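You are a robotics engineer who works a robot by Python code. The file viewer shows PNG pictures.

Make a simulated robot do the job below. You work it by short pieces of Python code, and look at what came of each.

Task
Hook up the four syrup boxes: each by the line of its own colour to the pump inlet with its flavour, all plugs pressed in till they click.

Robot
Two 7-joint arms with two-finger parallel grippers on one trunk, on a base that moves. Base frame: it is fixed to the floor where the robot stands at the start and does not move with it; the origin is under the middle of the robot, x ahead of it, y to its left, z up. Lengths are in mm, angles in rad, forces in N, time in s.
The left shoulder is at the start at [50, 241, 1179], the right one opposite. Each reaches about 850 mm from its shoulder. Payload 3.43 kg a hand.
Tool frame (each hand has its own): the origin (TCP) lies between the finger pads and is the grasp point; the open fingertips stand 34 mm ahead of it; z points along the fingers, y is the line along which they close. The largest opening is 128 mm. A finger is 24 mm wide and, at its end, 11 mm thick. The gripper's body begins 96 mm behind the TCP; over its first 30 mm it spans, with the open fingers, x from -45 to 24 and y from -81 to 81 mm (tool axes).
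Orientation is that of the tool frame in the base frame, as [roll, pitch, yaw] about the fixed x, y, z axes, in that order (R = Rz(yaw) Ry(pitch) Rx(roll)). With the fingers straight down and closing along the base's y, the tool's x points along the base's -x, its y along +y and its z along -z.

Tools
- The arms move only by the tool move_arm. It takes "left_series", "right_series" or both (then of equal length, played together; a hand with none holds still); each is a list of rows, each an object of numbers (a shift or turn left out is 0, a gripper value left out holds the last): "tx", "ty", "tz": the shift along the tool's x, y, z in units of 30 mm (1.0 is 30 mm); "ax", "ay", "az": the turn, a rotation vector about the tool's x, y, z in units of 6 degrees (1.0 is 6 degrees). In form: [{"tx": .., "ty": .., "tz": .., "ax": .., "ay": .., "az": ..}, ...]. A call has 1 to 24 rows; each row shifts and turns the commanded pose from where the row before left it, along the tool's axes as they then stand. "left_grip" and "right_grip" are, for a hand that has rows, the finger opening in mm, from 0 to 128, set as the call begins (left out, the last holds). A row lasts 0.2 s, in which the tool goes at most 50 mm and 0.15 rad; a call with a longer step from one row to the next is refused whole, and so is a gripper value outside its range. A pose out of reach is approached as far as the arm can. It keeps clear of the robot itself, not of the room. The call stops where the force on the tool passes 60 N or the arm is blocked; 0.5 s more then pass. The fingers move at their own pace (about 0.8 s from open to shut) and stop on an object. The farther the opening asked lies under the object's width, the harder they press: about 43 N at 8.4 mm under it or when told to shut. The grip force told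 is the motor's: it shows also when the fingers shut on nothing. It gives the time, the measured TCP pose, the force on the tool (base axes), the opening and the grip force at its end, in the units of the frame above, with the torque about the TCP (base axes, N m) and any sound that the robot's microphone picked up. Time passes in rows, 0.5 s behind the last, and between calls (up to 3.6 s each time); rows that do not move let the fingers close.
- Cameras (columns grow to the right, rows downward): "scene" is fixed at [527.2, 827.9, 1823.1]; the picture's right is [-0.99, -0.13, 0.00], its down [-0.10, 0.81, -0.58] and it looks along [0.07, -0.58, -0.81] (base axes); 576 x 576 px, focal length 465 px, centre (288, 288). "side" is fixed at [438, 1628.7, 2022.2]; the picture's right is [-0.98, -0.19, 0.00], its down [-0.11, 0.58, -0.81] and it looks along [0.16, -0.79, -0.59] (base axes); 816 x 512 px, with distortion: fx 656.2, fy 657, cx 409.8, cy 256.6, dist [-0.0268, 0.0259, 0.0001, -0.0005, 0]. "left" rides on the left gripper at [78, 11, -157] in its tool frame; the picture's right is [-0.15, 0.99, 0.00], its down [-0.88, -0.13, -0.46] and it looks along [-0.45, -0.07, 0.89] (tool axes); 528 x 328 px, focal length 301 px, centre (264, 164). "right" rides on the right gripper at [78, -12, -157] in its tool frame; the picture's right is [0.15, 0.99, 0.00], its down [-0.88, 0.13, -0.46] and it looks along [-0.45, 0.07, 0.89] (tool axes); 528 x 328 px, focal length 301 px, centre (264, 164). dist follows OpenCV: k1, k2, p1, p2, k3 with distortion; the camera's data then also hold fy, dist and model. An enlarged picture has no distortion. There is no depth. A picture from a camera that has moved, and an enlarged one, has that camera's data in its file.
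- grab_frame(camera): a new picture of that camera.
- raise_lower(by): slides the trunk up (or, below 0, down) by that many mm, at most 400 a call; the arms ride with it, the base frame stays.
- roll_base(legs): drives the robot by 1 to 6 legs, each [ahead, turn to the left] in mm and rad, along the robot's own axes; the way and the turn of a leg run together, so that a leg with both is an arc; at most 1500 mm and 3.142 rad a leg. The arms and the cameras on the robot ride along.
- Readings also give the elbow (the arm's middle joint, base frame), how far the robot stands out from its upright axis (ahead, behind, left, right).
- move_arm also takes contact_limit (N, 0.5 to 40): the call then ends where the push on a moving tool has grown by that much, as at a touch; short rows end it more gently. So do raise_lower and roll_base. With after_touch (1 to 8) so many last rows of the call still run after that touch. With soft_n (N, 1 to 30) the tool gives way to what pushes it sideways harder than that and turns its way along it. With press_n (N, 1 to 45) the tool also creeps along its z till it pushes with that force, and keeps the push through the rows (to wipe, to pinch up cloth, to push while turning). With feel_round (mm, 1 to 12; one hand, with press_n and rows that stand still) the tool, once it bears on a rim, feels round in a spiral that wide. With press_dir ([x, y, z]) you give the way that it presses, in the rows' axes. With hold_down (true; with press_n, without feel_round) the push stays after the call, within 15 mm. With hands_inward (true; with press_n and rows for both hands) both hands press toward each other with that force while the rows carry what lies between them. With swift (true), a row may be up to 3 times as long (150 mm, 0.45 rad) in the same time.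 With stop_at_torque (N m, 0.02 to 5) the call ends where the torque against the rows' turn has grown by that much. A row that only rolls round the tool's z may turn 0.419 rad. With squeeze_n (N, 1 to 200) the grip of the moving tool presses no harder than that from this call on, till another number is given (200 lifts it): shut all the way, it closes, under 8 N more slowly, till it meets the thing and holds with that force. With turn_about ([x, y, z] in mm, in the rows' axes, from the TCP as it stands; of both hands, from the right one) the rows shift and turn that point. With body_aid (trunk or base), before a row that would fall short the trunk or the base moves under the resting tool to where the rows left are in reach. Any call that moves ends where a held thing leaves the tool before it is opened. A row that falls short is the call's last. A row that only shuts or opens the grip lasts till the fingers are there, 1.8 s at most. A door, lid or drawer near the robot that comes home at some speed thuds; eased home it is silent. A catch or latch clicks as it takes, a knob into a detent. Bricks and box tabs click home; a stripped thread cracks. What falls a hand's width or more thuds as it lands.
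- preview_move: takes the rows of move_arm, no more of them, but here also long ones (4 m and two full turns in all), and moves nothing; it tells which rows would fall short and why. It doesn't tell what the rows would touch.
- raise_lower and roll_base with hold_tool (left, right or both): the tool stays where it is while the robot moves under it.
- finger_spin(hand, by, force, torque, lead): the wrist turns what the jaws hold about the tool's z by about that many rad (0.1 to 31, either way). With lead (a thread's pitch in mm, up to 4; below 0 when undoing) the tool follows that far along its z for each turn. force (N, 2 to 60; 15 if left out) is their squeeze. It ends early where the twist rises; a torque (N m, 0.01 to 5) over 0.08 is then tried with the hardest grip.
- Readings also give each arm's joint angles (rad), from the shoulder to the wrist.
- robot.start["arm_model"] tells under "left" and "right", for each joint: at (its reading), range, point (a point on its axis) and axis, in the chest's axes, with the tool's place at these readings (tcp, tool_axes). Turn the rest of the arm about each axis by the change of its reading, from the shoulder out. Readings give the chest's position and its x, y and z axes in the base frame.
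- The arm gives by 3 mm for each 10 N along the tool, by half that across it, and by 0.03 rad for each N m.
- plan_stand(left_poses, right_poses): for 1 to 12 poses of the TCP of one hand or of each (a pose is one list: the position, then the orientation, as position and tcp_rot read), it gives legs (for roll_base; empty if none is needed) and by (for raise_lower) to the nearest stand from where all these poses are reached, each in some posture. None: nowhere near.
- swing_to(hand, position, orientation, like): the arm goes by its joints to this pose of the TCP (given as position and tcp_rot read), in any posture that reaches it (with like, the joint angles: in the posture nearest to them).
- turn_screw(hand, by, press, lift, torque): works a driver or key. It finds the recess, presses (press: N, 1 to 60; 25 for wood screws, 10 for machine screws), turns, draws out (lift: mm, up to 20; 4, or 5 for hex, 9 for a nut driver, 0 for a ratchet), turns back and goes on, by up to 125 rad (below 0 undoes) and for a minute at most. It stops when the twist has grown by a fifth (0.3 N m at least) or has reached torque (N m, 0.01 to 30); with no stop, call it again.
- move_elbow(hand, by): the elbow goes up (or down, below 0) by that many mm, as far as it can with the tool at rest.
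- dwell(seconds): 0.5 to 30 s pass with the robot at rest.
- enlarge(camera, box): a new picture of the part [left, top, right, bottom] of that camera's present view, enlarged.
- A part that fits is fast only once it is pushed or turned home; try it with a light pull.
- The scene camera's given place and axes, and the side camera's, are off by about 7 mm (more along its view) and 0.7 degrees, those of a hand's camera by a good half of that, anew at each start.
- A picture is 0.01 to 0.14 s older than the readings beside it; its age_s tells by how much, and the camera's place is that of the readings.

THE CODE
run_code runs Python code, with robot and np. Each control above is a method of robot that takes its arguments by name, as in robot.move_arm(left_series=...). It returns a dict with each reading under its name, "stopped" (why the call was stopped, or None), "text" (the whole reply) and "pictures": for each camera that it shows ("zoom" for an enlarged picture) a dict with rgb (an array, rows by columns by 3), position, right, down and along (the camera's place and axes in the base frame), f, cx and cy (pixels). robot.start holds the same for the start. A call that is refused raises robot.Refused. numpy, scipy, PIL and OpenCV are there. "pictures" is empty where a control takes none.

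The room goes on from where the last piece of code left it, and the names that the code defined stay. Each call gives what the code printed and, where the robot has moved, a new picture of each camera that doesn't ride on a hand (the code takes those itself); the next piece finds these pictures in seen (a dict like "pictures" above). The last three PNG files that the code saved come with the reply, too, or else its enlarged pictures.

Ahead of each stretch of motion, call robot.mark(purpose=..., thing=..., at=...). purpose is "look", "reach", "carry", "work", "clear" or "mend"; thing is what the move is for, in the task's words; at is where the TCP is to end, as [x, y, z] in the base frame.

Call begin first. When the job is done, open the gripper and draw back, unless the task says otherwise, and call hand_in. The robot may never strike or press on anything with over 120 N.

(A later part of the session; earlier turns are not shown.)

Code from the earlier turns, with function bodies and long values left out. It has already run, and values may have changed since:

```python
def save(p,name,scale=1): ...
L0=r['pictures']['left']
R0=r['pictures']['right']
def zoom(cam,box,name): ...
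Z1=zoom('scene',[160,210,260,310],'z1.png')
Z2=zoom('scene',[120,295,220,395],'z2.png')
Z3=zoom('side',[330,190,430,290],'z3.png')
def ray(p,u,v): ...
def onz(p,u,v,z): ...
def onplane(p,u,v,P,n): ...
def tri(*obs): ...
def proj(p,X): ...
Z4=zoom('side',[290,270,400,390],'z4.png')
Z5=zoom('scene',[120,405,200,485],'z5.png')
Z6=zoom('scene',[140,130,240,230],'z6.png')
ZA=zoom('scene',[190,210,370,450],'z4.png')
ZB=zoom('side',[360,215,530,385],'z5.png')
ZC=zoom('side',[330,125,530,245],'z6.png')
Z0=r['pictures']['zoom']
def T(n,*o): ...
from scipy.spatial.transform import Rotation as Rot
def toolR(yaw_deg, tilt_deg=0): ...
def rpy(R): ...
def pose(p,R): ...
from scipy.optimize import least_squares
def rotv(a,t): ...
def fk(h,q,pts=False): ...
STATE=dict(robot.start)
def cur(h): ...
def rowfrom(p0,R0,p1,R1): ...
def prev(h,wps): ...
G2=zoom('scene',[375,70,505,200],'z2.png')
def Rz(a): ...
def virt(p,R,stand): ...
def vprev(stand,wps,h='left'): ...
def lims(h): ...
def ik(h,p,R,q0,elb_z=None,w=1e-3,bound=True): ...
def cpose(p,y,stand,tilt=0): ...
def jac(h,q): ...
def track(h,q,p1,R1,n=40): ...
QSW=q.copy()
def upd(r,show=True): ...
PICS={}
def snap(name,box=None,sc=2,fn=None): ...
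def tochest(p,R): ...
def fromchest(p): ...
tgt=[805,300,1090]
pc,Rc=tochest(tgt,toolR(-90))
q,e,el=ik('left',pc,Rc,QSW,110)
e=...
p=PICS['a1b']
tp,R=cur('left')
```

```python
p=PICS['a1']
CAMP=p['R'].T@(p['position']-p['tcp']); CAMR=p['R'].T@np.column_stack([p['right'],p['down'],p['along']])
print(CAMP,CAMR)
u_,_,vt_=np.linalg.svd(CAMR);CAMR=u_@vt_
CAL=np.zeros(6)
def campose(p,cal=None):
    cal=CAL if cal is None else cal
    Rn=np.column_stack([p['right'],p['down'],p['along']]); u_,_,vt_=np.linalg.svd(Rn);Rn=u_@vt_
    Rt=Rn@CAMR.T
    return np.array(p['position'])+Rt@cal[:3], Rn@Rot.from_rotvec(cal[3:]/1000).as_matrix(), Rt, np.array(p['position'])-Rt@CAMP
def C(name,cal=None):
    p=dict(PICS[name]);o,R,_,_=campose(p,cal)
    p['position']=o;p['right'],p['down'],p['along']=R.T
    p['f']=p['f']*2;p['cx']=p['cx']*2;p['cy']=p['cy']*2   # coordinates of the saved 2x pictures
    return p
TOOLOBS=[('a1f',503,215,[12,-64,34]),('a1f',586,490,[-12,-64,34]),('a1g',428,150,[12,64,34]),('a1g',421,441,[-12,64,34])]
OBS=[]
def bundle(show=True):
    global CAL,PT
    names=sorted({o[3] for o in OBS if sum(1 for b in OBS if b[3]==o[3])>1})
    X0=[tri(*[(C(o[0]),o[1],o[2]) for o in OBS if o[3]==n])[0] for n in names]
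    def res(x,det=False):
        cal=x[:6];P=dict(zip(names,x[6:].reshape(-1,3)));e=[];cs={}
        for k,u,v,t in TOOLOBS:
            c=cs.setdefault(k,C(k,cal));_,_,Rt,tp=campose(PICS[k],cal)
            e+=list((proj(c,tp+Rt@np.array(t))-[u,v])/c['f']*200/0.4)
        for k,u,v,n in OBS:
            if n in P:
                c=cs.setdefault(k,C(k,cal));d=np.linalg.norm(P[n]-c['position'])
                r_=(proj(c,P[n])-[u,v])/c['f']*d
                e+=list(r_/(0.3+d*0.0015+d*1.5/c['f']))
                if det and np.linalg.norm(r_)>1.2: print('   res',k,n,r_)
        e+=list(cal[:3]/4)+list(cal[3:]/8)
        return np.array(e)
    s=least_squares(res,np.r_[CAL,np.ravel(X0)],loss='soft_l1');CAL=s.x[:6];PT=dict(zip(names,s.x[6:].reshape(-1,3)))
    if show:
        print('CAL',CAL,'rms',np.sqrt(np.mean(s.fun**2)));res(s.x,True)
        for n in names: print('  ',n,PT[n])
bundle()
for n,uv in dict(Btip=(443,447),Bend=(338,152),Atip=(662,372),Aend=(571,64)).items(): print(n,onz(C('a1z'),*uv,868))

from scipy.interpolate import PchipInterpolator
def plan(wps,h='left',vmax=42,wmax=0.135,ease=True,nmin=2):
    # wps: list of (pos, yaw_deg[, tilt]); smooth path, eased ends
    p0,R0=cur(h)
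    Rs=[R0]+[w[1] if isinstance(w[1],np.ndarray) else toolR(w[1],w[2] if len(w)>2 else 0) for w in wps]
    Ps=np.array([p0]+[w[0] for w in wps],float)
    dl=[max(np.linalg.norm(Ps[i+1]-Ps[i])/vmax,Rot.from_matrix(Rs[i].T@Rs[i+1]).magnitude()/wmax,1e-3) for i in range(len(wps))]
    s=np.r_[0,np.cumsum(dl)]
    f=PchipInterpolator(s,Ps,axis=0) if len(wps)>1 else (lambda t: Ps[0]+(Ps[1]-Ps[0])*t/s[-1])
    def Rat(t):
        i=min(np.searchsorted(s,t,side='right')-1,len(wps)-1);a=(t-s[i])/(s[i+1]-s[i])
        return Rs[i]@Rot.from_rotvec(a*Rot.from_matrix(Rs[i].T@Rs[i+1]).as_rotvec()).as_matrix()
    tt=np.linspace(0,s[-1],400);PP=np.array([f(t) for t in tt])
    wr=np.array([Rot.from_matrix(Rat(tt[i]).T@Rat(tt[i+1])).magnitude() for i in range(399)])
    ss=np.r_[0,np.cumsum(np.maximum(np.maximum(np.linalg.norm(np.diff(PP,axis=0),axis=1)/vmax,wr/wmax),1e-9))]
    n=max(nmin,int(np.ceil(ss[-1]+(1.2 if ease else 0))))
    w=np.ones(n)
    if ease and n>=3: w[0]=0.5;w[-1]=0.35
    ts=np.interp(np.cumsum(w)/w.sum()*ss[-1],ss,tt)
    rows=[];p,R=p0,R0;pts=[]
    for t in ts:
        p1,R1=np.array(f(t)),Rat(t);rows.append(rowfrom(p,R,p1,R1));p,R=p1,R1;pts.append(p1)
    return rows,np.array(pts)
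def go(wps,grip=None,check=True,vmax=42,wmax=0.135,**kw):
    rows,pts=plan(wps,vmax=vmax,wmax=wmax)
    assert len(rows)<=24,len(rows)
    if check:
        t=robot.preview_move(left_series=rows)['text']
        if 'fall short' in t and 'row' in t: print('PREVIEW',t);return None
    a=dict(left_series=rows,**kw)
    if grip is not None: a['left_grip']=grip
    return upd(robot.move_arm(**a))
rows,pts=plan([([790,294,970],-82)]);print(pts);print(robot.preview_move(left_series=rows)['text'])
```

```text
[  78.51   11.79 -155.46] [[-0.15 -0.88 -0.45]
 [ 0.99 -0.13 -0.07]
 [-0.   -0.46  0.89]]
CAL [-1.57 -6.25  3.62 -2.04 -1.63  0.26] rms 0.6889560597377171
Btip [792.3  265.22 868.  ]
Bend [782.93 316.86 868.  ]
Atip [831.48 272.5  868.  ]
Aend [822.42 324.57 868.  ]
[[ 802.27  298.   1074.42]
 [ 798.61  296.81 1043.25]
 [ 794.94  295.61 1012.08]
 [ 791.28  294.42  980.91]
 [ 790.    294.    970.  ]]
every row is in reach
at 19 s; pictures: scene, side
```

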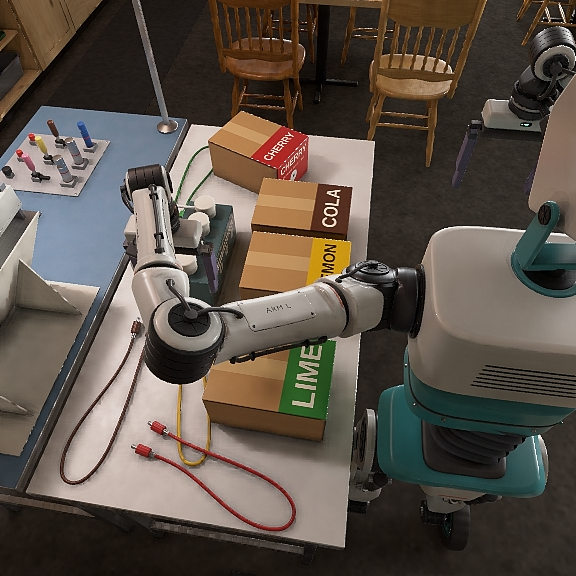

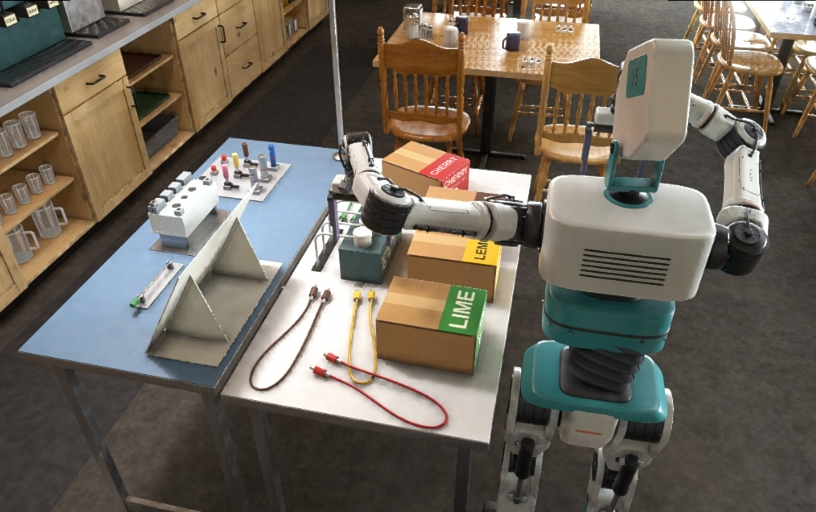

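```python
go([([787,295,960],-80)],grip=34)
snap('a2')
snap('a2z',[200,85,320,175],2,'z1.png')
```

```text
t 20.0 stop None L [788.1, 296.0, 960.1] [-3.139, -0.001, 1.746] F [1.3, -1.0, 0.2] Tq [0.03, 0.01, 0.0] w 34.5 0.1
   q [1.051, 2.257, -1.48, 1.993, 1.752, -1.154, -0.094] elb [699.8, 556.8, 1316.2] base [203.6, 462.0, -1.589] chest [202.1, 458.7, 1224.1]
   * left joints allow a turn about the tool's z of [2.793, -3.142]
at 20 s; pictures: scene, side, a2.png, z1.png
```

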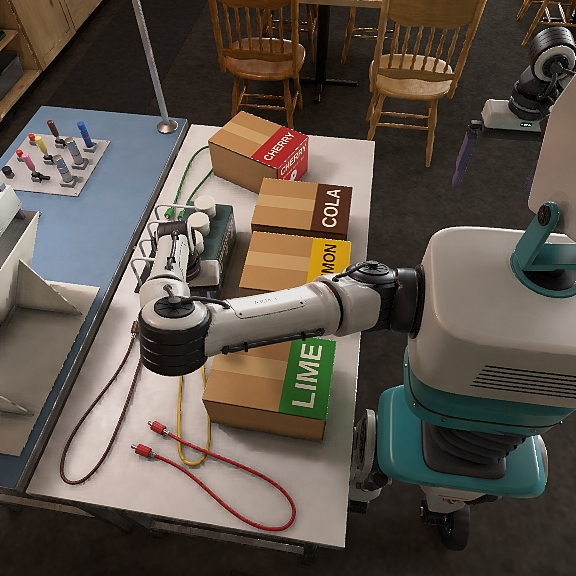

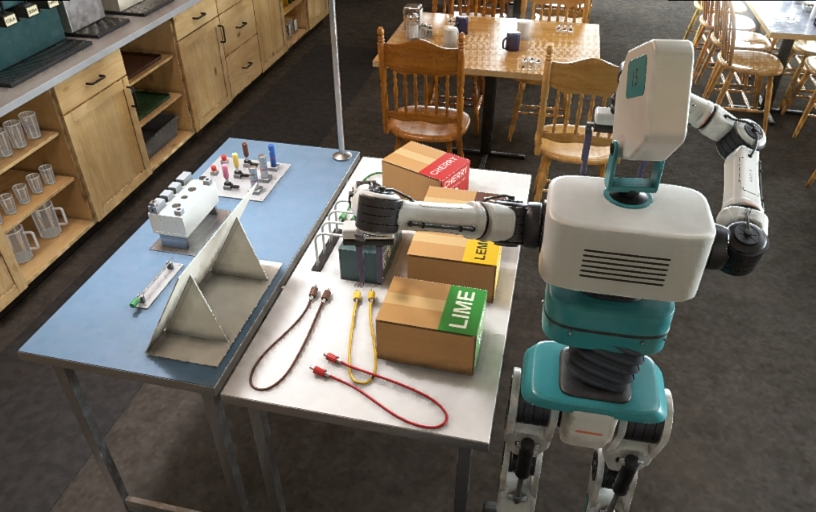

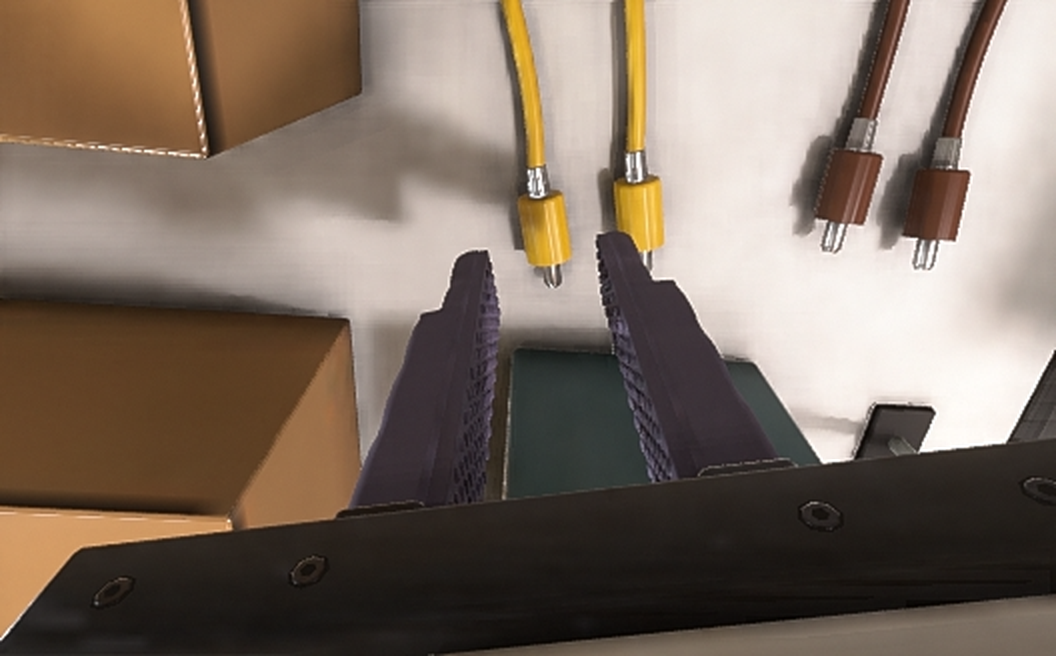

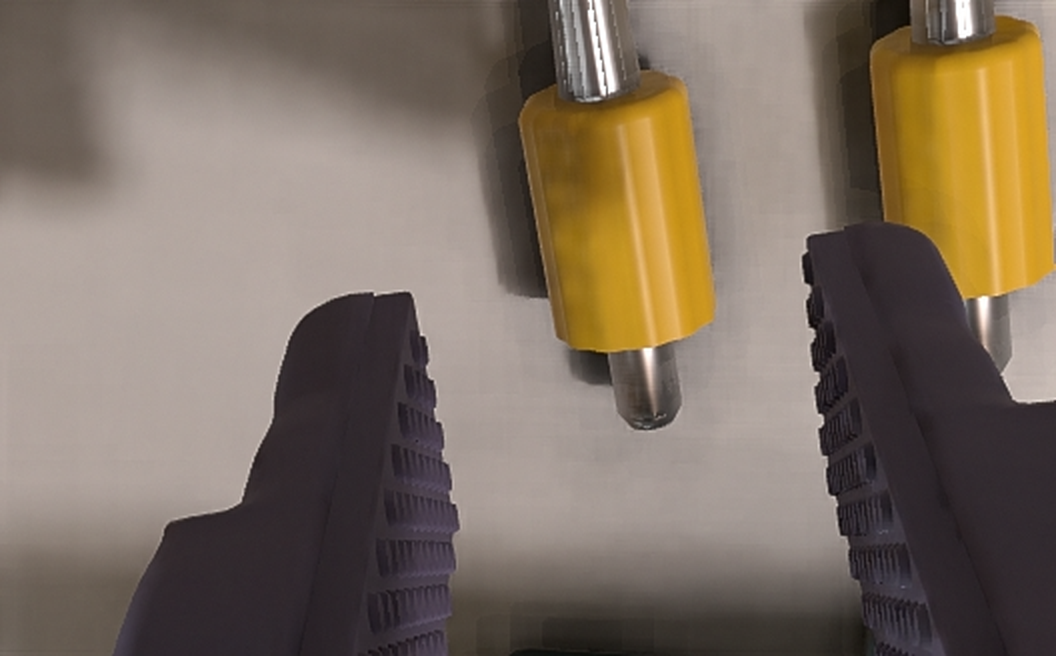

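```python
snap('a2b',[385,45,505,145],2,'z1.png')
snap('a2c',[70,145,200,275],2,'z2.png')
snap('a2d',[80,20,200,95],2,'z3.png')
```

```text
at 20 s; pictures: z1.png, z2.png, z3.png
```

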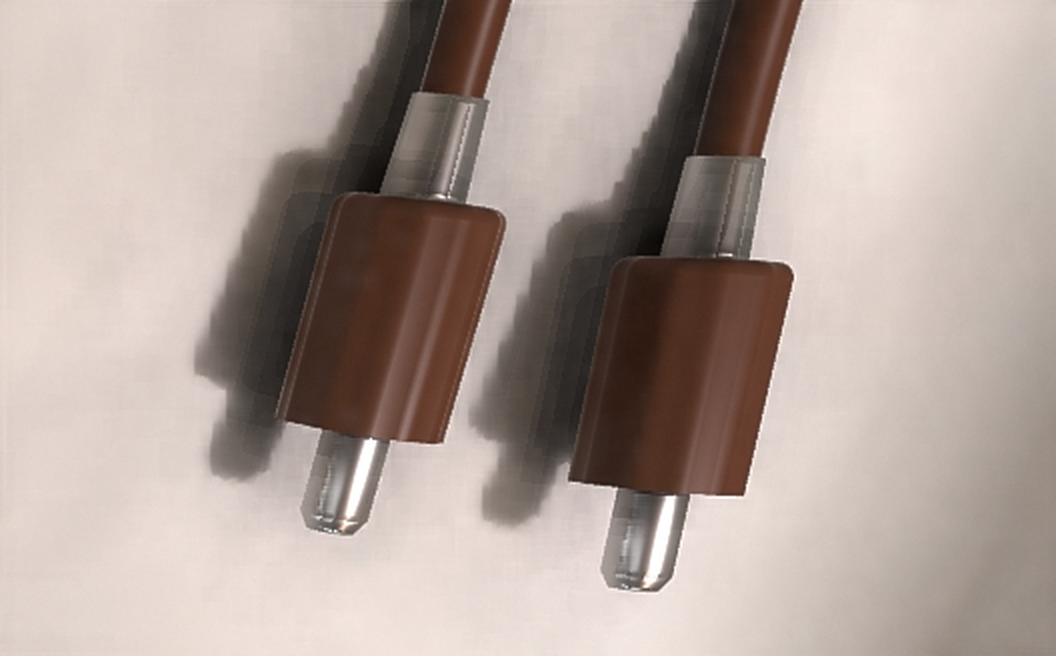

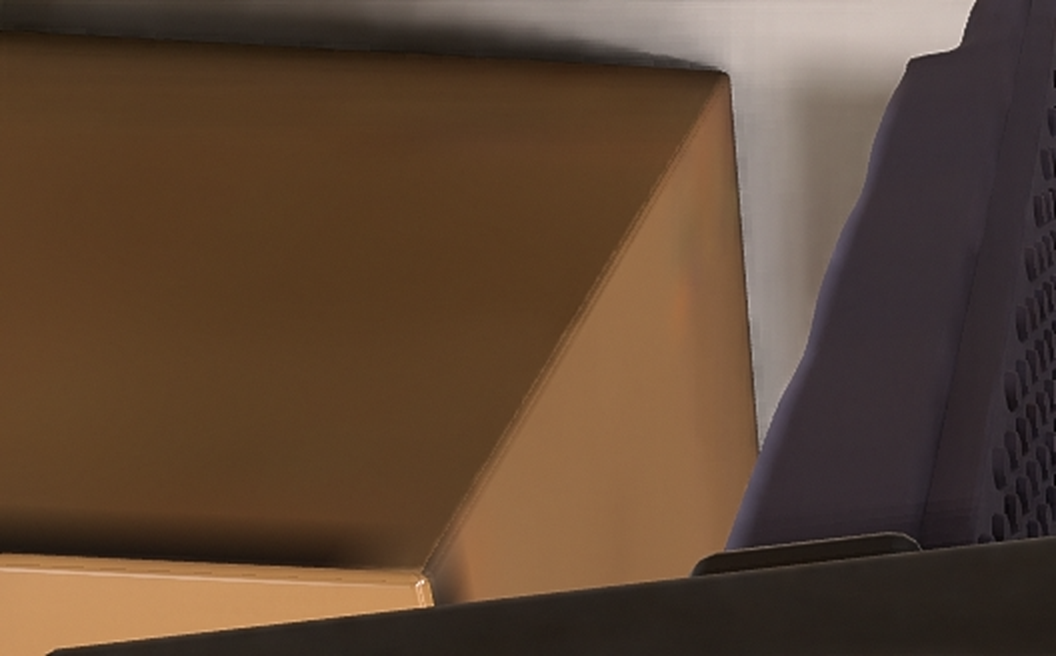

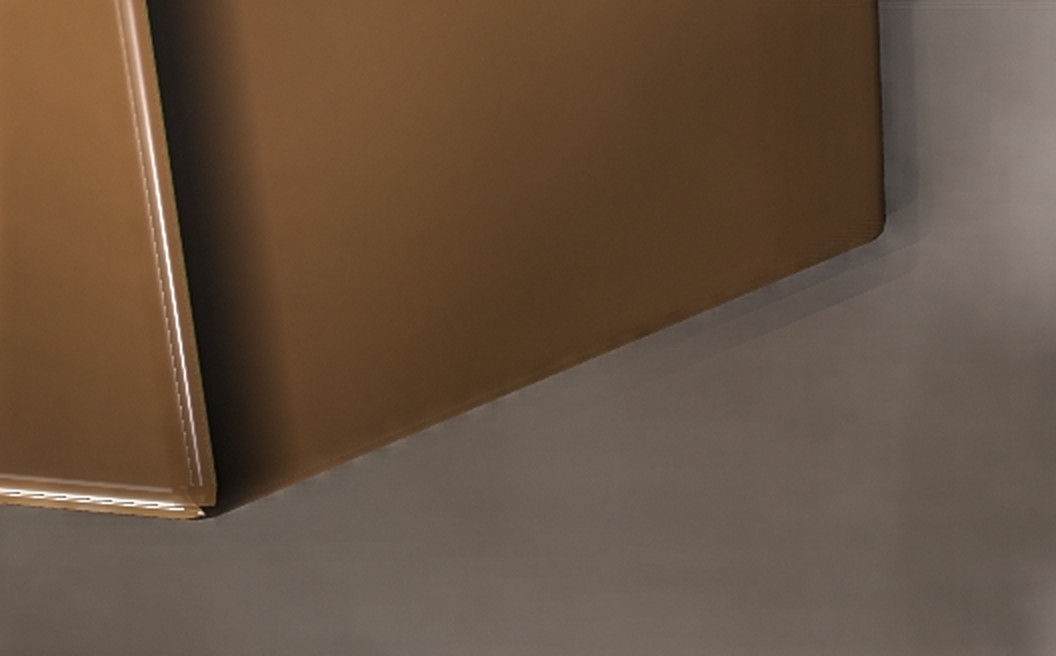

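```python
PICS['L0']=L0
TOOLOBS=[('a1f',503,215,[12,-64.9,34]),('a1f',586,490,[-12,-64.9,34]),('a1g',428,150,[12,64.9,34]),('a1g',421,441,[-12,64.9,34]),('a2z',411,293,[12,-18.1,34]),('a2z',808,236,[12,18.1,34])]
OBS=[('a1f',703,186,'lemRLb'),('a2c',729,71,'lemRLb'),('a2c',424,572,'lemRLt'),('a0',916,64,'lemRLt'),
('a1',377,105,'limRRb'),('a2d',885,235,'limRRb'),('a1',308,143,'limRRt'),('a2d',212,516,'limRRt'),
('a1b',362,537,'brBtip'),('a2b',332,530,'brBtip'),('a1b',660,538,'brAtip'),('a2b',634,586,'brAtip'),
('a1b',377,115,'brBend'),('a2b',451,96,'brBend'),('a1b',652,120,'brAend'),('a2b',726,157,'brAend'),
('a1z',443,444,'yBtip'),('a2z',649,418,'yBtip'),('a1z',338,152,'yBend'),('a2',537,168,'yBend'),('a1z',571,64,'yAend'),('a2',636,153,'yAend'),
('a0',580,92,'lemFLt'),('L0',611,427,'lemFLt'),('a0',609,308,'lemFRt'),('L0',424,440,'lemFRt'),('a0',622,328,'colFLt'),('L0',402,456,'colFLt'),
('a0',591,131,'lemPort'),('L0',518,382,'lemPort'),('a0',991,30,'screw'),('a1z',702,541,'screw')]
bundle()
```

```text
CAL [-0.54 -8.88  1.03  0.03 10.38  0.41] rms 2.0167849973122753
   res a0 lemRLt [-1.45 -1.91]
   res a0 lemFLt [1.01 2.95]
   res L0 lemFLt [12.79 -1.36]
   res a0 lemFRt [-0.43 -1.19]
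   res L0 lemFRt [-1.08  0.64]
   res a0 lemPort [1.24 4.9 ]
   res L0 lemPort [47.2  -1.64]
   res a0 screw [0.9  1.87]
   brAend [951.26 333.93 865.62]
   brAtip [950.29 281.84 876.99]
   brBend [915.36 339.92 865.38]
   brBtip [910.64 287.26 873.86]
   colFLt [469.3   60.88 989.47]
   lemFLt [ 455.36  262.55 1002.43]
   lemFRt [459.86  81.14 983.28]
   lemPort [468.97 213.93 897.18]
   lemRLb [699.19 241.72 857.56]
   lemRLt [699.8  245.42 990.62]
   limRRb [712.7  341.95 853.48]
   limRRt [716.52 344.55 995.31]
   screw [837.58 241.56 867.18]
   yAend [824.08 325.5  870.45]
   yBend [784.71 317.95 870.52]
   yBtip [794.19 265.57 866.28]
at 20 s; pictures: none, as the robot has not moved
```

```python
OBS=[o for o in OBS if o[3] not in('lemPort','lemFLt')]
bundle()
for k in ('a0','a1','a2','L0'):
    _,_,Rt,tp=campose(PICS[k]); print(k,tp,PICS[k].get('tcp'),rpy(Rt)*1000)
```

```text
CAL [-0.73 -7.64  0.92  0.39  4.4   0.86] rms 0.34265496667769507
   res a0 lemRLt [-0.77 -0.96]
   res a0 colFLt [0.5  1.58]
   res L0 colFLt [ 1.37 -0.8 ]
   res a0 screw [0.95 2.01]
   brAend [949.86 333.8  866.65]
   brAtip [948.73 282.06 878.03]
   brBend [914.02 339.91 867.  ]
   brBtip [909.16 287.7  875.55]
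   colFLt [467.46  60.39 990.6 ]
   lemFRt [458.14  80.58 984.22]
   lemRLb [698.88 242.76 859.47]
   lemRLt [698.94 244.13 989.43]
   limRRb [714.07 342.96 860.42]
   limRRt [715.36 344.15 992.42]
   screw [836.78 240.45 863.45]
   yAend [823.11 326.27 874.81]
   yBend [784.35 319.27 876.85]
   yBtip [793.52 267.05 869.97]
a0 [ 416.59  240.83 1314.73] [ 417.   240.9 1314.2] [-3140.68    -4.07  1554.4 ]
a1 [ 804.1  298.6 1090. ] [ 804.1  298.6 1090. ] [3140.    1. 1565.]
a2 [787.85 294.1  961.25] [788.1 296.  960.1] [-3139.43    -6.65  1745.83]
L0 [ 213.15  216.81 1269.46] None [-3140.17    -3.74 -3139.98]
at 20 s; pictures: none, as the robot has not moved
```

```python
r=robot.grab_frame(camera='left'); print(r['text']); print(r.keys())
p=r['pictures']['left']; print(repr(p['position']),[np.array(p[k]).tolist() for k in('right','down','along')])
for k in ('L0','a0','a1','a2'):
    p=PICS[k]
    tp,R=(p['tcp'],p['R']) if 'tcp' in p else (np.array(robot.start['left_position']),Rot.from_euler('xyz',robot.start['left_tcp_rot']).as_matrix())
    Rn=np.column_stack([p['right'],p['down'],p['along']])
    print(k,R.T@(p['position']-tp),Rot.from_matrix(CAMR.T@R.T@Rn).as_rotvec()*1000)
print(R0['position'],robot.start['right_position'])
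```

```text
taken
dict_keys(['stopped', 'text', 'taken', 'pictures'])
array([ 786.3,  372.5, 1117.2]) [[0.9996, 0.0282, -0.0024], [0.0263, -0.8909, 0.4535], [0.0106, -0.4534, -0.8912]]
L0 [  77.73   11.23 -154.68] [ 4.57 -1.34 -0.71]
a0 [  78.27   11.25 -156.08] [ 1.16  0.64 -0.12]
a1 [  78.51   11.79 -155.46] [ 0. -0. -0.]
a2 [  75.8    11.16 -157.05] [ 5.66 -0.43 -0.04]
[ 296.2  -10.5 1333.5] [372.3, 2.0, 1176.2]
at 20 s; pictures: none, as the robot has not moved
```

```python
CAMP=np.array([77.8,11.3,-156.8])
CAMR=CAMR@Rot.from_rotvec([0.0028,-0.0003,-0.0002]).as_matrix()
PICS['L0']['tcp']=np.array(robot.start['left_position']);PICS['L0']['R']=Rot.from_euler('xyz',robot.start['left_tcp_rot']).as_matrix()
def campose(p,cal=None):
    cal=CAL if cal is None else cal
    if '_t' not in p:
        Rn=np.column_stack([p['right'],p['down'],p['along']]); u_,_,vt_=np.linalg.svd(Rn);Rn=u_@vt_
        Rt=Rn@CAMR.T
        Rt=Rt@Rot.from_rotvec(0.5*Rot.from_matrix(Rt.T@p['R']).as_rotvec()).as_matrix()
        tp=0.5*(np.array(p['position'])-Rt@CAMP+p['tcp']); p['_t']=(tp,Rt)
    tp,Rt=p['_t']
    return tp+Rt@(CAMP+cal[:3]), Rt@CAMR@Rot.from_rotvec(cal[3:]/1000).as_matrix(), Rt, tp
bundle()
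def totool(name,X):
    _,_,Rt,tp=campose(PICS[name]); return Rt.T@(np.array(X)-tp)
# body silhouette corners of near yellow plug
c=C('a2z')
for uv in [(520,112),(688,88),(556,338),(717,314),(649,420)]:
    X=onz(c,*uv,869.5);print(uv,X,totool('a2z',X))
```

```text
CAL [-1.01 -7.39  1.81  3.03  5.12  0.93] rms 0.35916437227422054
   res a0 lemRLt [-0.83 -1.02]
   res a0 colFLt [0.54 1.75]
   res L0 colFLt [ 1.51 -0.87]
   res a0 screw [1.1  2.46]
   brAend [950.85 334.67 864.85]
   brAtip [949.63 282.77 876.34]
   brBend [914.85 340.79 865.22]
   brBtip [909.93 288.42 873.83]
   colFLt [468.16  61.07 988.62]
   lemFRt [458.87  81.29 982.16]
   lemRLb [699.14 243.46 857.81]
   lemRLt [699.56 245.38 988.73]
   limRRb [713.88 343.67 857.22]
   limRRt [714.54 344.44 989.21]
   screw [837.14 241.85 863.71]
   yAend [823.58 327.09 873.26]
   yBend [784.71 320.   875.  ]
   yBtip [793.94 267.69 868.14]
(520, 112) [777.47 305.36 869.5 ] [11.73 -8.55 90.72]
(688, 88) [796.35 308.65 869.5 ] [11.69 10.61 90.67]
(556, 338) [782.36 278.27 869.5 ] [-15.79  -8.47  90.65]
(717, 314) [801.31 281.84 869.5 ] [-15.58  10.82  90.61]
(649, 420) [793.93 268.05 869.5 ] [-27.87   1.15  90.6 ]
at 20 s; pictures: none, as the robot has not moved
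```

```python
tp,R=cur('left')
t=tp+R@np.array([1.2,1.1,0]);t[2]=895.0
robot.mark(purpose='reach',thing='first plug of the yellow line',at=[float(v) for v in t])
go([(t,-80)],grip=28,vmax=30)
snap('a3z',[215,115,335,205],2,'z1.png')
```

```text
t 21.4 stop None L [788.4, 297.9, 894.4] [-3.139, -0.003, 1.746] F [-0.3, -1.3, -0.5] Tq [-0.01, 0.01, 0.0] w 28.3 0.0
   q [1.031, 2.157, -1.662, 1.957, 1.663, -0.963, -0.052] elb [713.4, 533.8, 1301.0] base [203.6, 462.0, -1.589] chest [202.1, 458.7, 1224.2]
   * left joints allow a turn about the tool's z of [2.967, -2.967]
at 21 s; pictures: scene, side, z1.png
```

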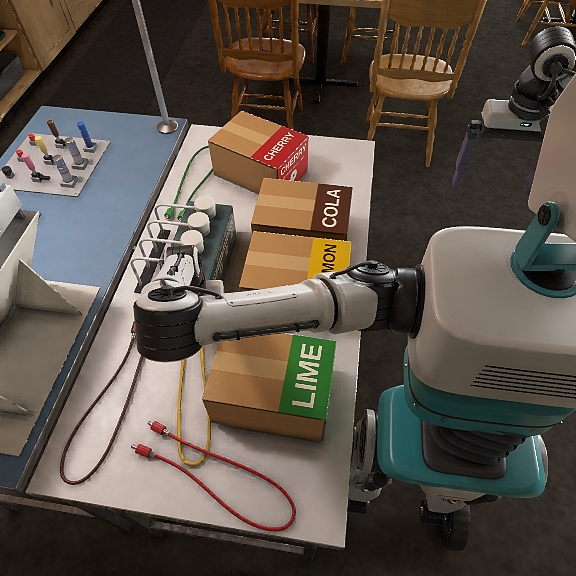

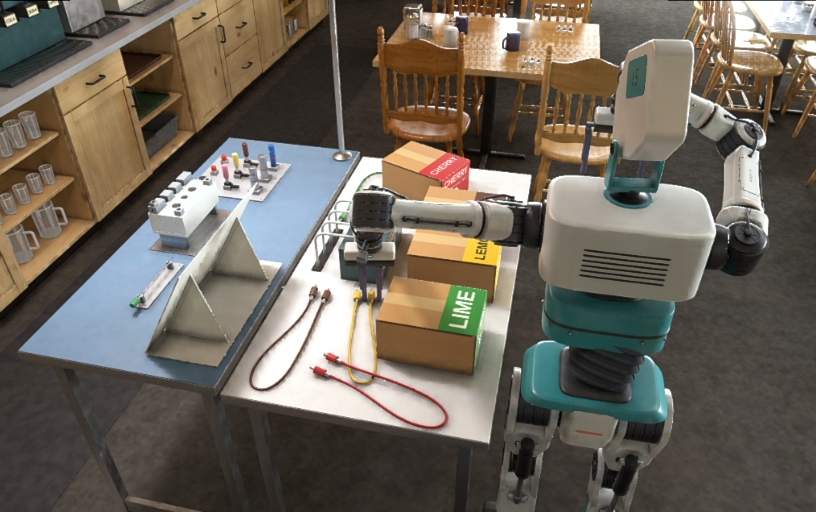

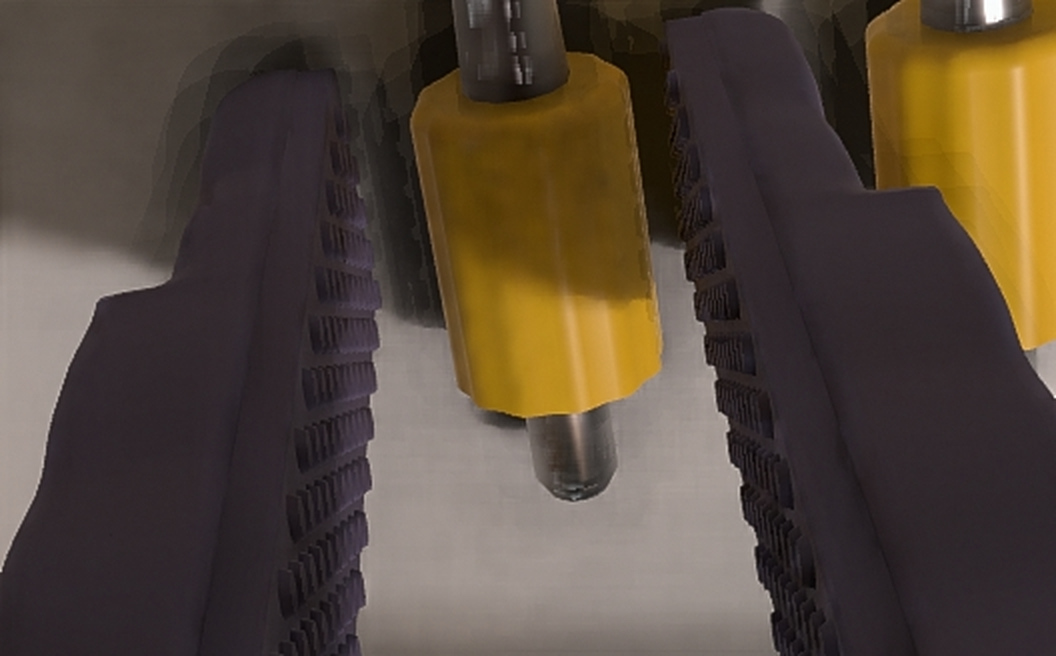

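```python
def grip(w,**kw): return upd(robot.move_arm(left_series=[{}],left_grip=w,**kw))
grip(0)
snap('a4z',[215,115,335,205],2,'z1.png')
```

```text
t 22.2 stop None L [788.4, 297.9, 894.4] [-3.137, -0.003, 1.746] F [0.6, 0.1, 0.9] Tq [-0.01, -0.03, 0.04] w 17.4 43.2
   q [1.031, 2.157, -1.662, 1.957, 1.663, -0.962, -0.052] elb [713.4, 533.8, 1301.0] base [203.6, 462.0, -1.589] chest [202.1, 458.7, 1224.2]
   * left_mean force [-0.03, -0.14, -0.18]
   * right_mean force [0.14, -0.05, -0.1]
   * left joints allow a turn about the tool's z of [2.967, -2.967]
at 22 s; pictures: scene, side, z1.png
```

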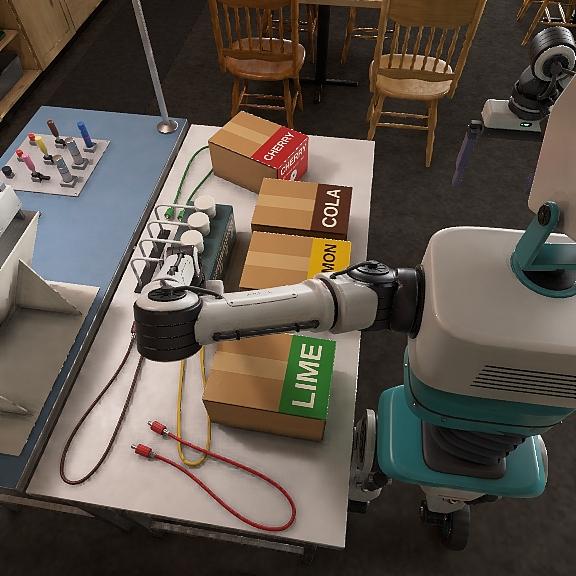

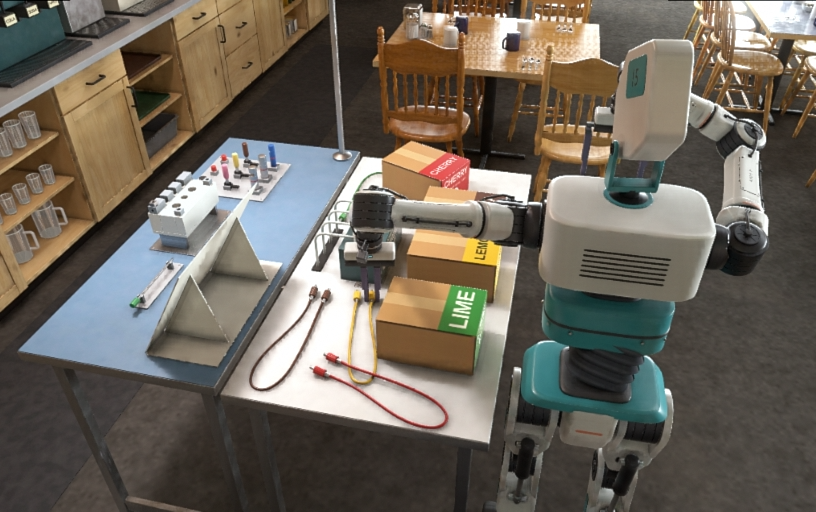

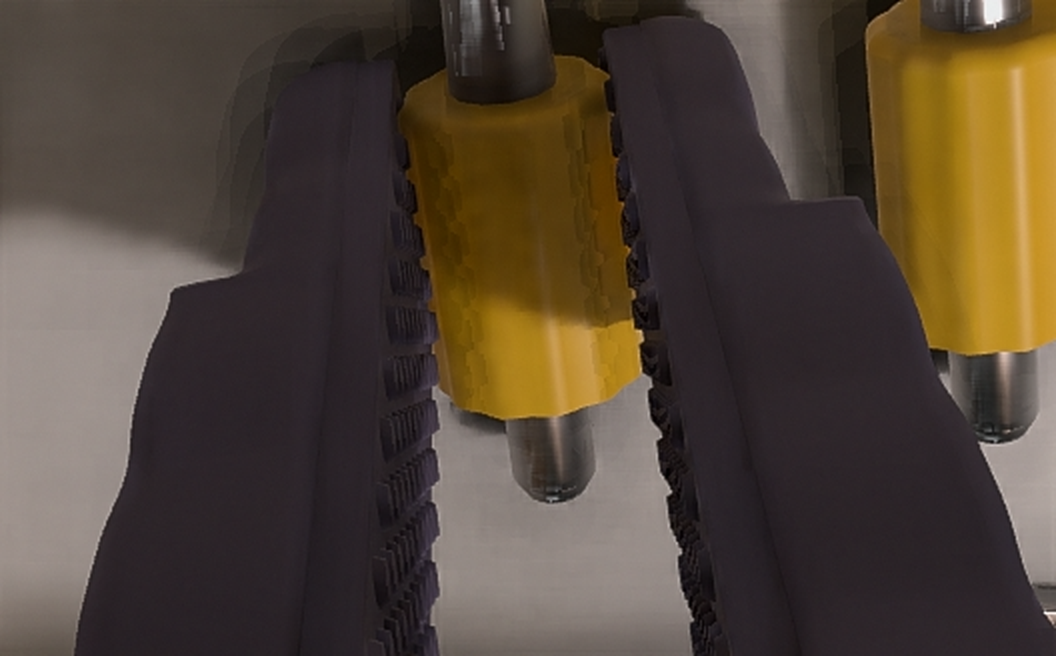

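```python
print('pump FL bottom',onz(C('a2'),513,349,858),onz(C('a1'),510,264,858),'RL bottom',onz(C('a2'),752,361,858),onz(C('a1'),688,247,858))
print('top FL',tri((C('a1'),508,341),(C('a0'),1009,62)), 'bottom FL',tri((C('a1'),510,264),(C('a0'),925,57)))
for uv in [(942,106),(930,174),(919,236)]: print(onplane(C('a0'),*uv,[776,190,0],[1,-0.026,0]))
print('cap',tri((C('a1'),635,424),(Z3,318,212)))
def intool(name,u,v,z):
    _,_,Rt,tp=campose(PICS[name]); return totool(name,onplane(C(name),u,v,tp+Rt[:,2]*z,Rt[:,2]))
for uv in [(553,488),(511,455),(595,445),(400,118),(613,85),(440,385),(643,365)]: print(uv,intool('a4z',*uv,26.5))
```

```text
pump FL bottom [776.69 229.09 858.  ] [776.69 230.45 858.  ] RL bottom [894.53 225.69 858.  ] [897.37 224.11 858.  ]
top FL (array([778.38, 232.47, 973.3 ]), [0.3, 0.3]) bottom FL (array([777.8 , 232.07, 866.32]), [1.5, 1.5])
[776.07 192.68 904.68]
[774.49 132.03 903.49]
[772.9   70.82 902.2 ]
cap (array([ 838.03,  219.03, 1032.11]), [6.7, 6.7])
(553, 488) [-30.2   -0.61  26.5 ]
(511, 455) [-26.01  -4.1   26.5 ]
(595, 445) [-26.11   3.91  26.5 ]
(400, 118) [ 9.12 -9.26 26.5 ]
(613, 85) [ 9.42  9.59 26.5 ]
(440, 385) [-17.6   -9.66  26.5 ]
(643, 365) [-18.3   9.3  26.5]
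at 22 s; pictures: none, as the robot has not moved
```

```python
robot.mark(purpose='carry',thing='first plug of the yellow line to the LEMON inlet',at=[738,71,930])
go([([778,296,925],-80),([742,262,942],-72),([736,200,942],-55),([735,125,940],-28)],vmax=34)
snap('b1')
```

```text
t 24.5 stop None L [735.9, 126.2, 940.3] [3.14, 0.006, 2.651] F [1.5, 0.8, -0.5] Tq [0.04, -0.06, -0.18] w 17.4 43.1
   q [0.963, 1.721, -1.192, 1.82, 1.592, -1.332, 1.213] elb [754.9, 417.5, 1247.4] base [203.6, 462.0, -1.589] chest [202.3, 458.8, 1224.0]
   * left joints allow a turn about the tool's z of [4.189, -1.745]
at 25 s; pictures: scene, side, b1.png
```

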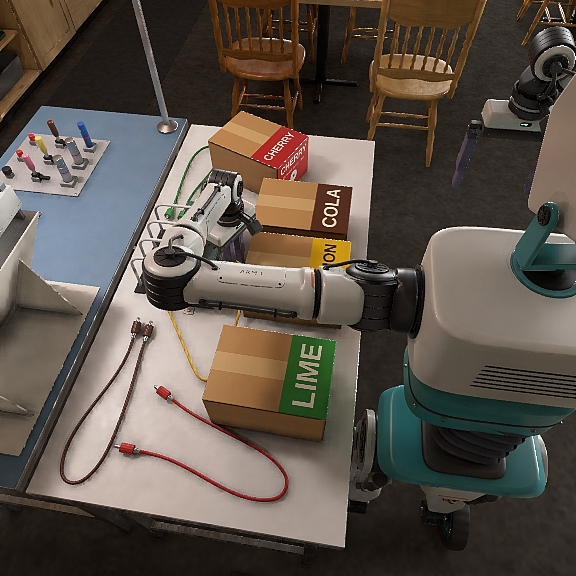

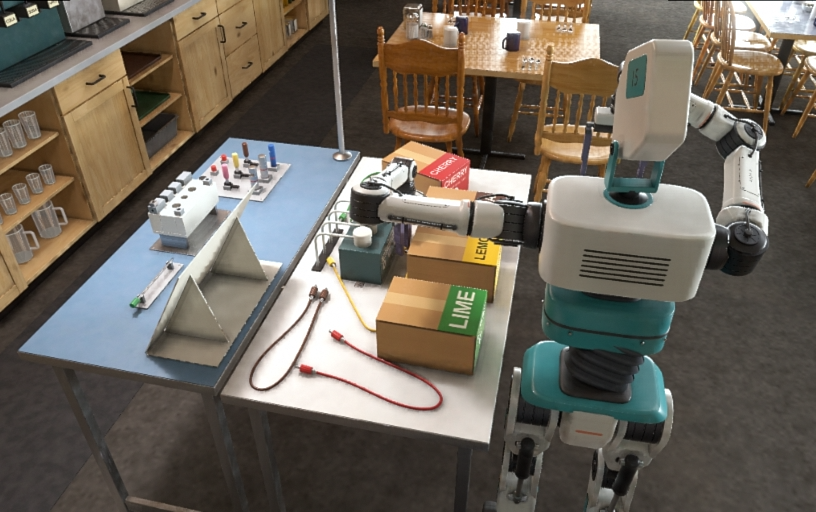

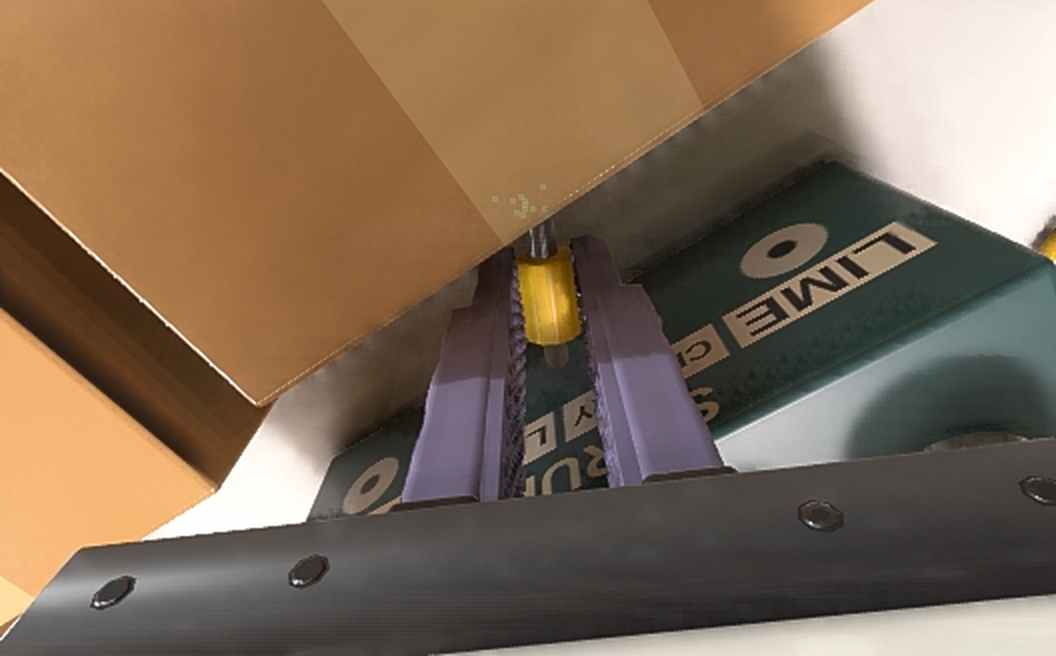

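```python
Y1=zoom('side',[270,220,470,420],'z1.png')
Y2=zoom('scene',[100,270,300,520],'z2.png')
snap('b1z',[215,105,335,195],2,'z3.png')
print(STATE['text'])
```

```text
time: 24.5
left_position: [735.9, 126.2, 940.3]
left_tcp_rot: [3.14, 0.006, 2.651]
left_ft_force: [1.5, 0.8, -0.5]
left_wrist_torque: [0.04, -0.06, -0.18]
left_gripper_width: 17.4
left_gripper_force: 43.1
left_joint angles: [0.963, 1.721, -1.192, 1.82, 1.592, -1.332, 1.213]
left_elbow: [754.9, 417.5, 1247.4]
right_position: [197.8, 87.4, 1221.9]
right_tcp_rot: [3.141, 0.001, 1.554]
right_ft_force: [-0.3, 0.0, 1.2]
right_wrist_torque: [0.0, 0.04, -0.01]
right_gripper_width: 128.1
right_gripper_force: 0.0
right_joint angles: [1.901, 0.147, -1.196, 1.534, -1.232, 1.984, -1.62]
right_elbow: [-73.0, 125.0, 1330.5]
left joints allow a turn about the tool's z of: [4.189, -1.745]
trunk travel left (down, up): [-395.0, 6.0]
robot x, y, heading: [203.6, 462.0, -1.589]
stands out: [418.0, 280.0, 602.0, 331.0]
chest position: [202.3, 458.8, 1224.0]
chest axes: [[-0.0177, -0.9998, 0.0001], [0.9998, -0.0177, -0.0002], [0.0002, 0.0001, 1.0]]
at 25 s; pictures: z1.png, z2.png, z3.png
```

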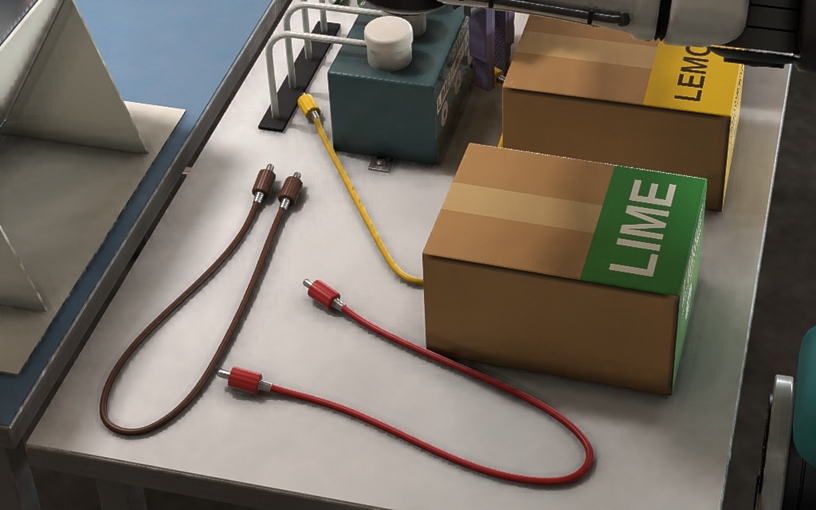

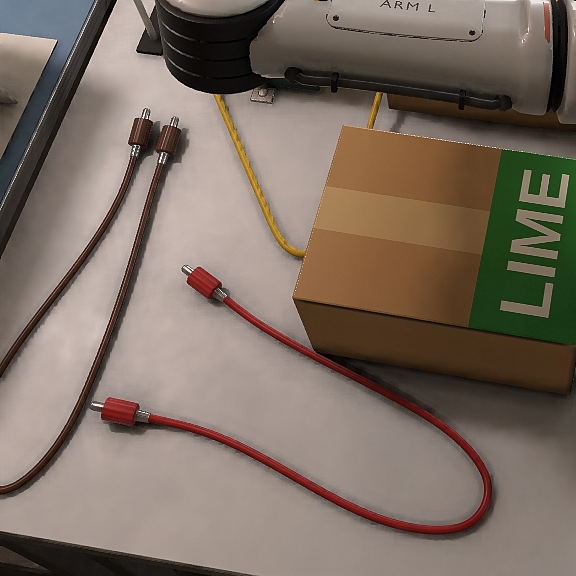

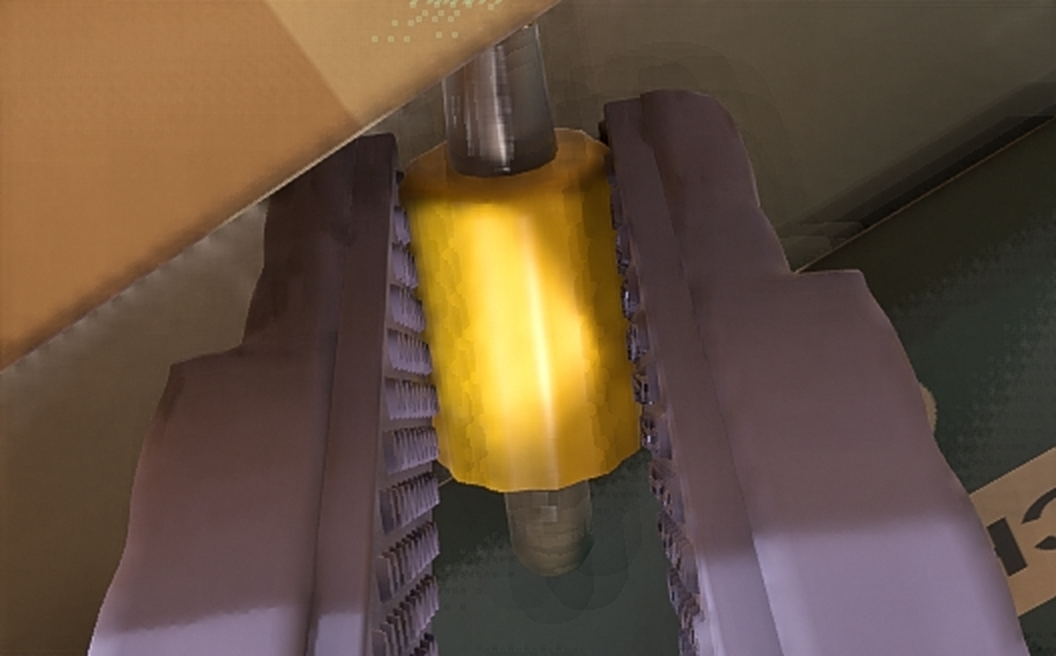

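```python
FIX={'scene':np.zeros(6),'side':np.zeros(6)}
def F(p,cal=None):
    which='scene' if p['position'][1]<1000 else 'side'
    cal=FIX[which] if cal is None else cal[which]
    q=dict(p);Rn=np.column_stack([p['right'],p['down'],p['along']])@Rot.from_rotvec(cal[3:]/1000).as_matrix()
    q['position']=np.array(p['position'])+cal[:3];q['right'],q['down'],q['along']=Rn.T
    return q
known=[(ZA,191,184,PT['lemRLt']),(ZB,294,117,PT['lemRLt']),(ZA,202,256,PT['lemRLb']),(ZA,154,275,PT['limRRt']),(ZB,255,184,PT['limRRt']),
(ZA,459,76,[459,81.3,988]),(ZB,582,44,[459,81.3,988]),(Z0,523,309,PT['colFLt']),(ZC,694,418,PT['colFLt']),(Z2,397,86,PT['screw']),(Z3,302,477,PT['screw']),
(Z2,108,130,[950.5,280.5,867.6]),(Z4,286,64,[950.5,280.5,867.6]),(Z2,198,153,[910.5,287,867.6]),(Z4,342,79,[910.5,287,867.6]),(Z2,480,142,PT['yBtip']),(Z4,522,86,PT['yBtip']),
(Z1,320,443,[776,192.7,903.5]),(Z3,430,386,[776,192.7,903.5]),(Z1,385,230,[773,71,903.5]),(Z3,481,258,[773,71,903.5]),
(G2,79,548,[372.3+12,2+74,1176.2-34]),(G2,130,551,[372.3-12,2+74,1176.2-34])]
pairs=[((ZA,400,502),(ZB,501,362),988.5),((ZA,102,455),(ZB,201,314),988.5),((ZA,390,554),(ZB,492,479),858),((Z0,282,27),(ZC,331,76),988.5),((Z0,434,84),(ZC,570,153),988.5),((Z0,204,94),(ZC,211,152),988.5),((Z0,363,158),(ZC,456,237),988.5),((Z5,81,296),(Z4,258,413),867.6),((Z6,150,508),(Z3,203,155),867.6)]
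def resf(x):
    cal={'scene':x[:6],'side':x[6:]};e=[]
    for p,u,v,X in known:
        o,d=ray(F(p,cal),u,v);w=np.array(X)-o;e+=list((w-d*(w@d))/1.5)
    for a,b,z in pairs:
        e+=list((onz(F(a[0],cal),a[1],a[2],z)-onz(F(b[0],cal),b[1],b[2],z))[:2]/2.5)
    return np.r_[e,x[:3]/7,x[3:6]/12,x[6:9]/7,x[9:]/12]
s=least_squares(resf,np.zeros(12),loss='soft_l1');FIX={'scene':s.x[:6],'side':s.x[6:]};print(FIX,np.sqrt(np.mean(s.fun**2)))
for a,b,z in pairs: print(onz(F(a[0]),a[1],a[2],z),onz(F(b[0]),b[1],b[2],z))
print('cap',tri((C('a1'),635,424),(F(Z3),318,212),(F(Z1),141,278)))
print('free plug',tri((F(Y1),310,108),(C('b1'),1056,243)),onz(F(Y1),308,104,868),onz(F(Y1),300,94,868),onz(F(Y1),319,122,868))
print('apex',tri((F(Y1),410,280),(F(Y2),290,250)),'strand',onz(F(Y1),350,185,862),onz(F(Y2),218,97,862),onz(F(Y2),377,97,862),onz(F(Y2),372,128,862))
print('tube feet',[onz(F(Z3),*uv,863) for uv in [(91,388),(124,328),(157,270),(188,214)]])
print('tube top',tri((F(Z3),100,226),(F(Z0),40,370)))
```

```text
{'scene': array([-8.24,  7.3 ,  1.4 ,  3.19,  4.66,  9.48]), 'side': array([-2.38, -2.91, -2.69, -1.89,  7.74,  0.22])} 0.6206719927735922
[485.68 524.   988.5 ] [486.5  523.88 988.5 ]
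[721.53 513.65 988.5 ] [721.93 514.58 988.5 ]
[485.86 522.39 858.  ] [485.6  520.62 858.  ]
[ 808.47 -407.23  988.5 ] [ 811.76 -407.65  988.5 ]
[ 596.97 -309.08  988.5 ] [ 596.21 -310.01  988.5 ]
[ 880.39 -255.83  988.5 ] [ 882.04 -255.08  988.5 ]
[ 667.28 -158.84  988.5 ] [ 666.87 -157.6   988.5 ]
[872.77 581.99 867.6 ] [873.75 580.22 867.6 ]
[976.3  -53.41 867.6 ] [975.79 -52.74 867.6 ]
cap (array([ 833.83,  196.71, 1009.44]), [1.5, 0.7, 1.1])
free plug (array([873.31, 267.06, 916.03]), [42.9, 42.9]) [943.78 160.52 868.  ] [958.27 143.72 868.  ] [922.04 190.83 868.  ]
apex (array([765.13, 415.8 , 859.48]), [2.5, 2.5]) strand [860.69 285.07 862.  ] [883.67 252.38 862.  ] [714.8  232.51 862.  ] [713.06 271.19 862.  ]
tube feet [array([975.28, 185.58, 863.  ]), array([973.55, 126.45, 863.  ]), array([971.14,  66.36, 863.  ]), array([969.22,   5.63, 863.  ])]
tube top (array([956.13, 190.93, 979.19]), [3.1, 3.1])
at 25 s; pictures: none, as the robot has not moved
```

```python
snap('b1a',[355,70,475,160],2,'z1.png')
snap('b1b',[120,190,210,265],2,'z2.png')
```

```text
at 25 s; pictures: z1.png, z2.png
```

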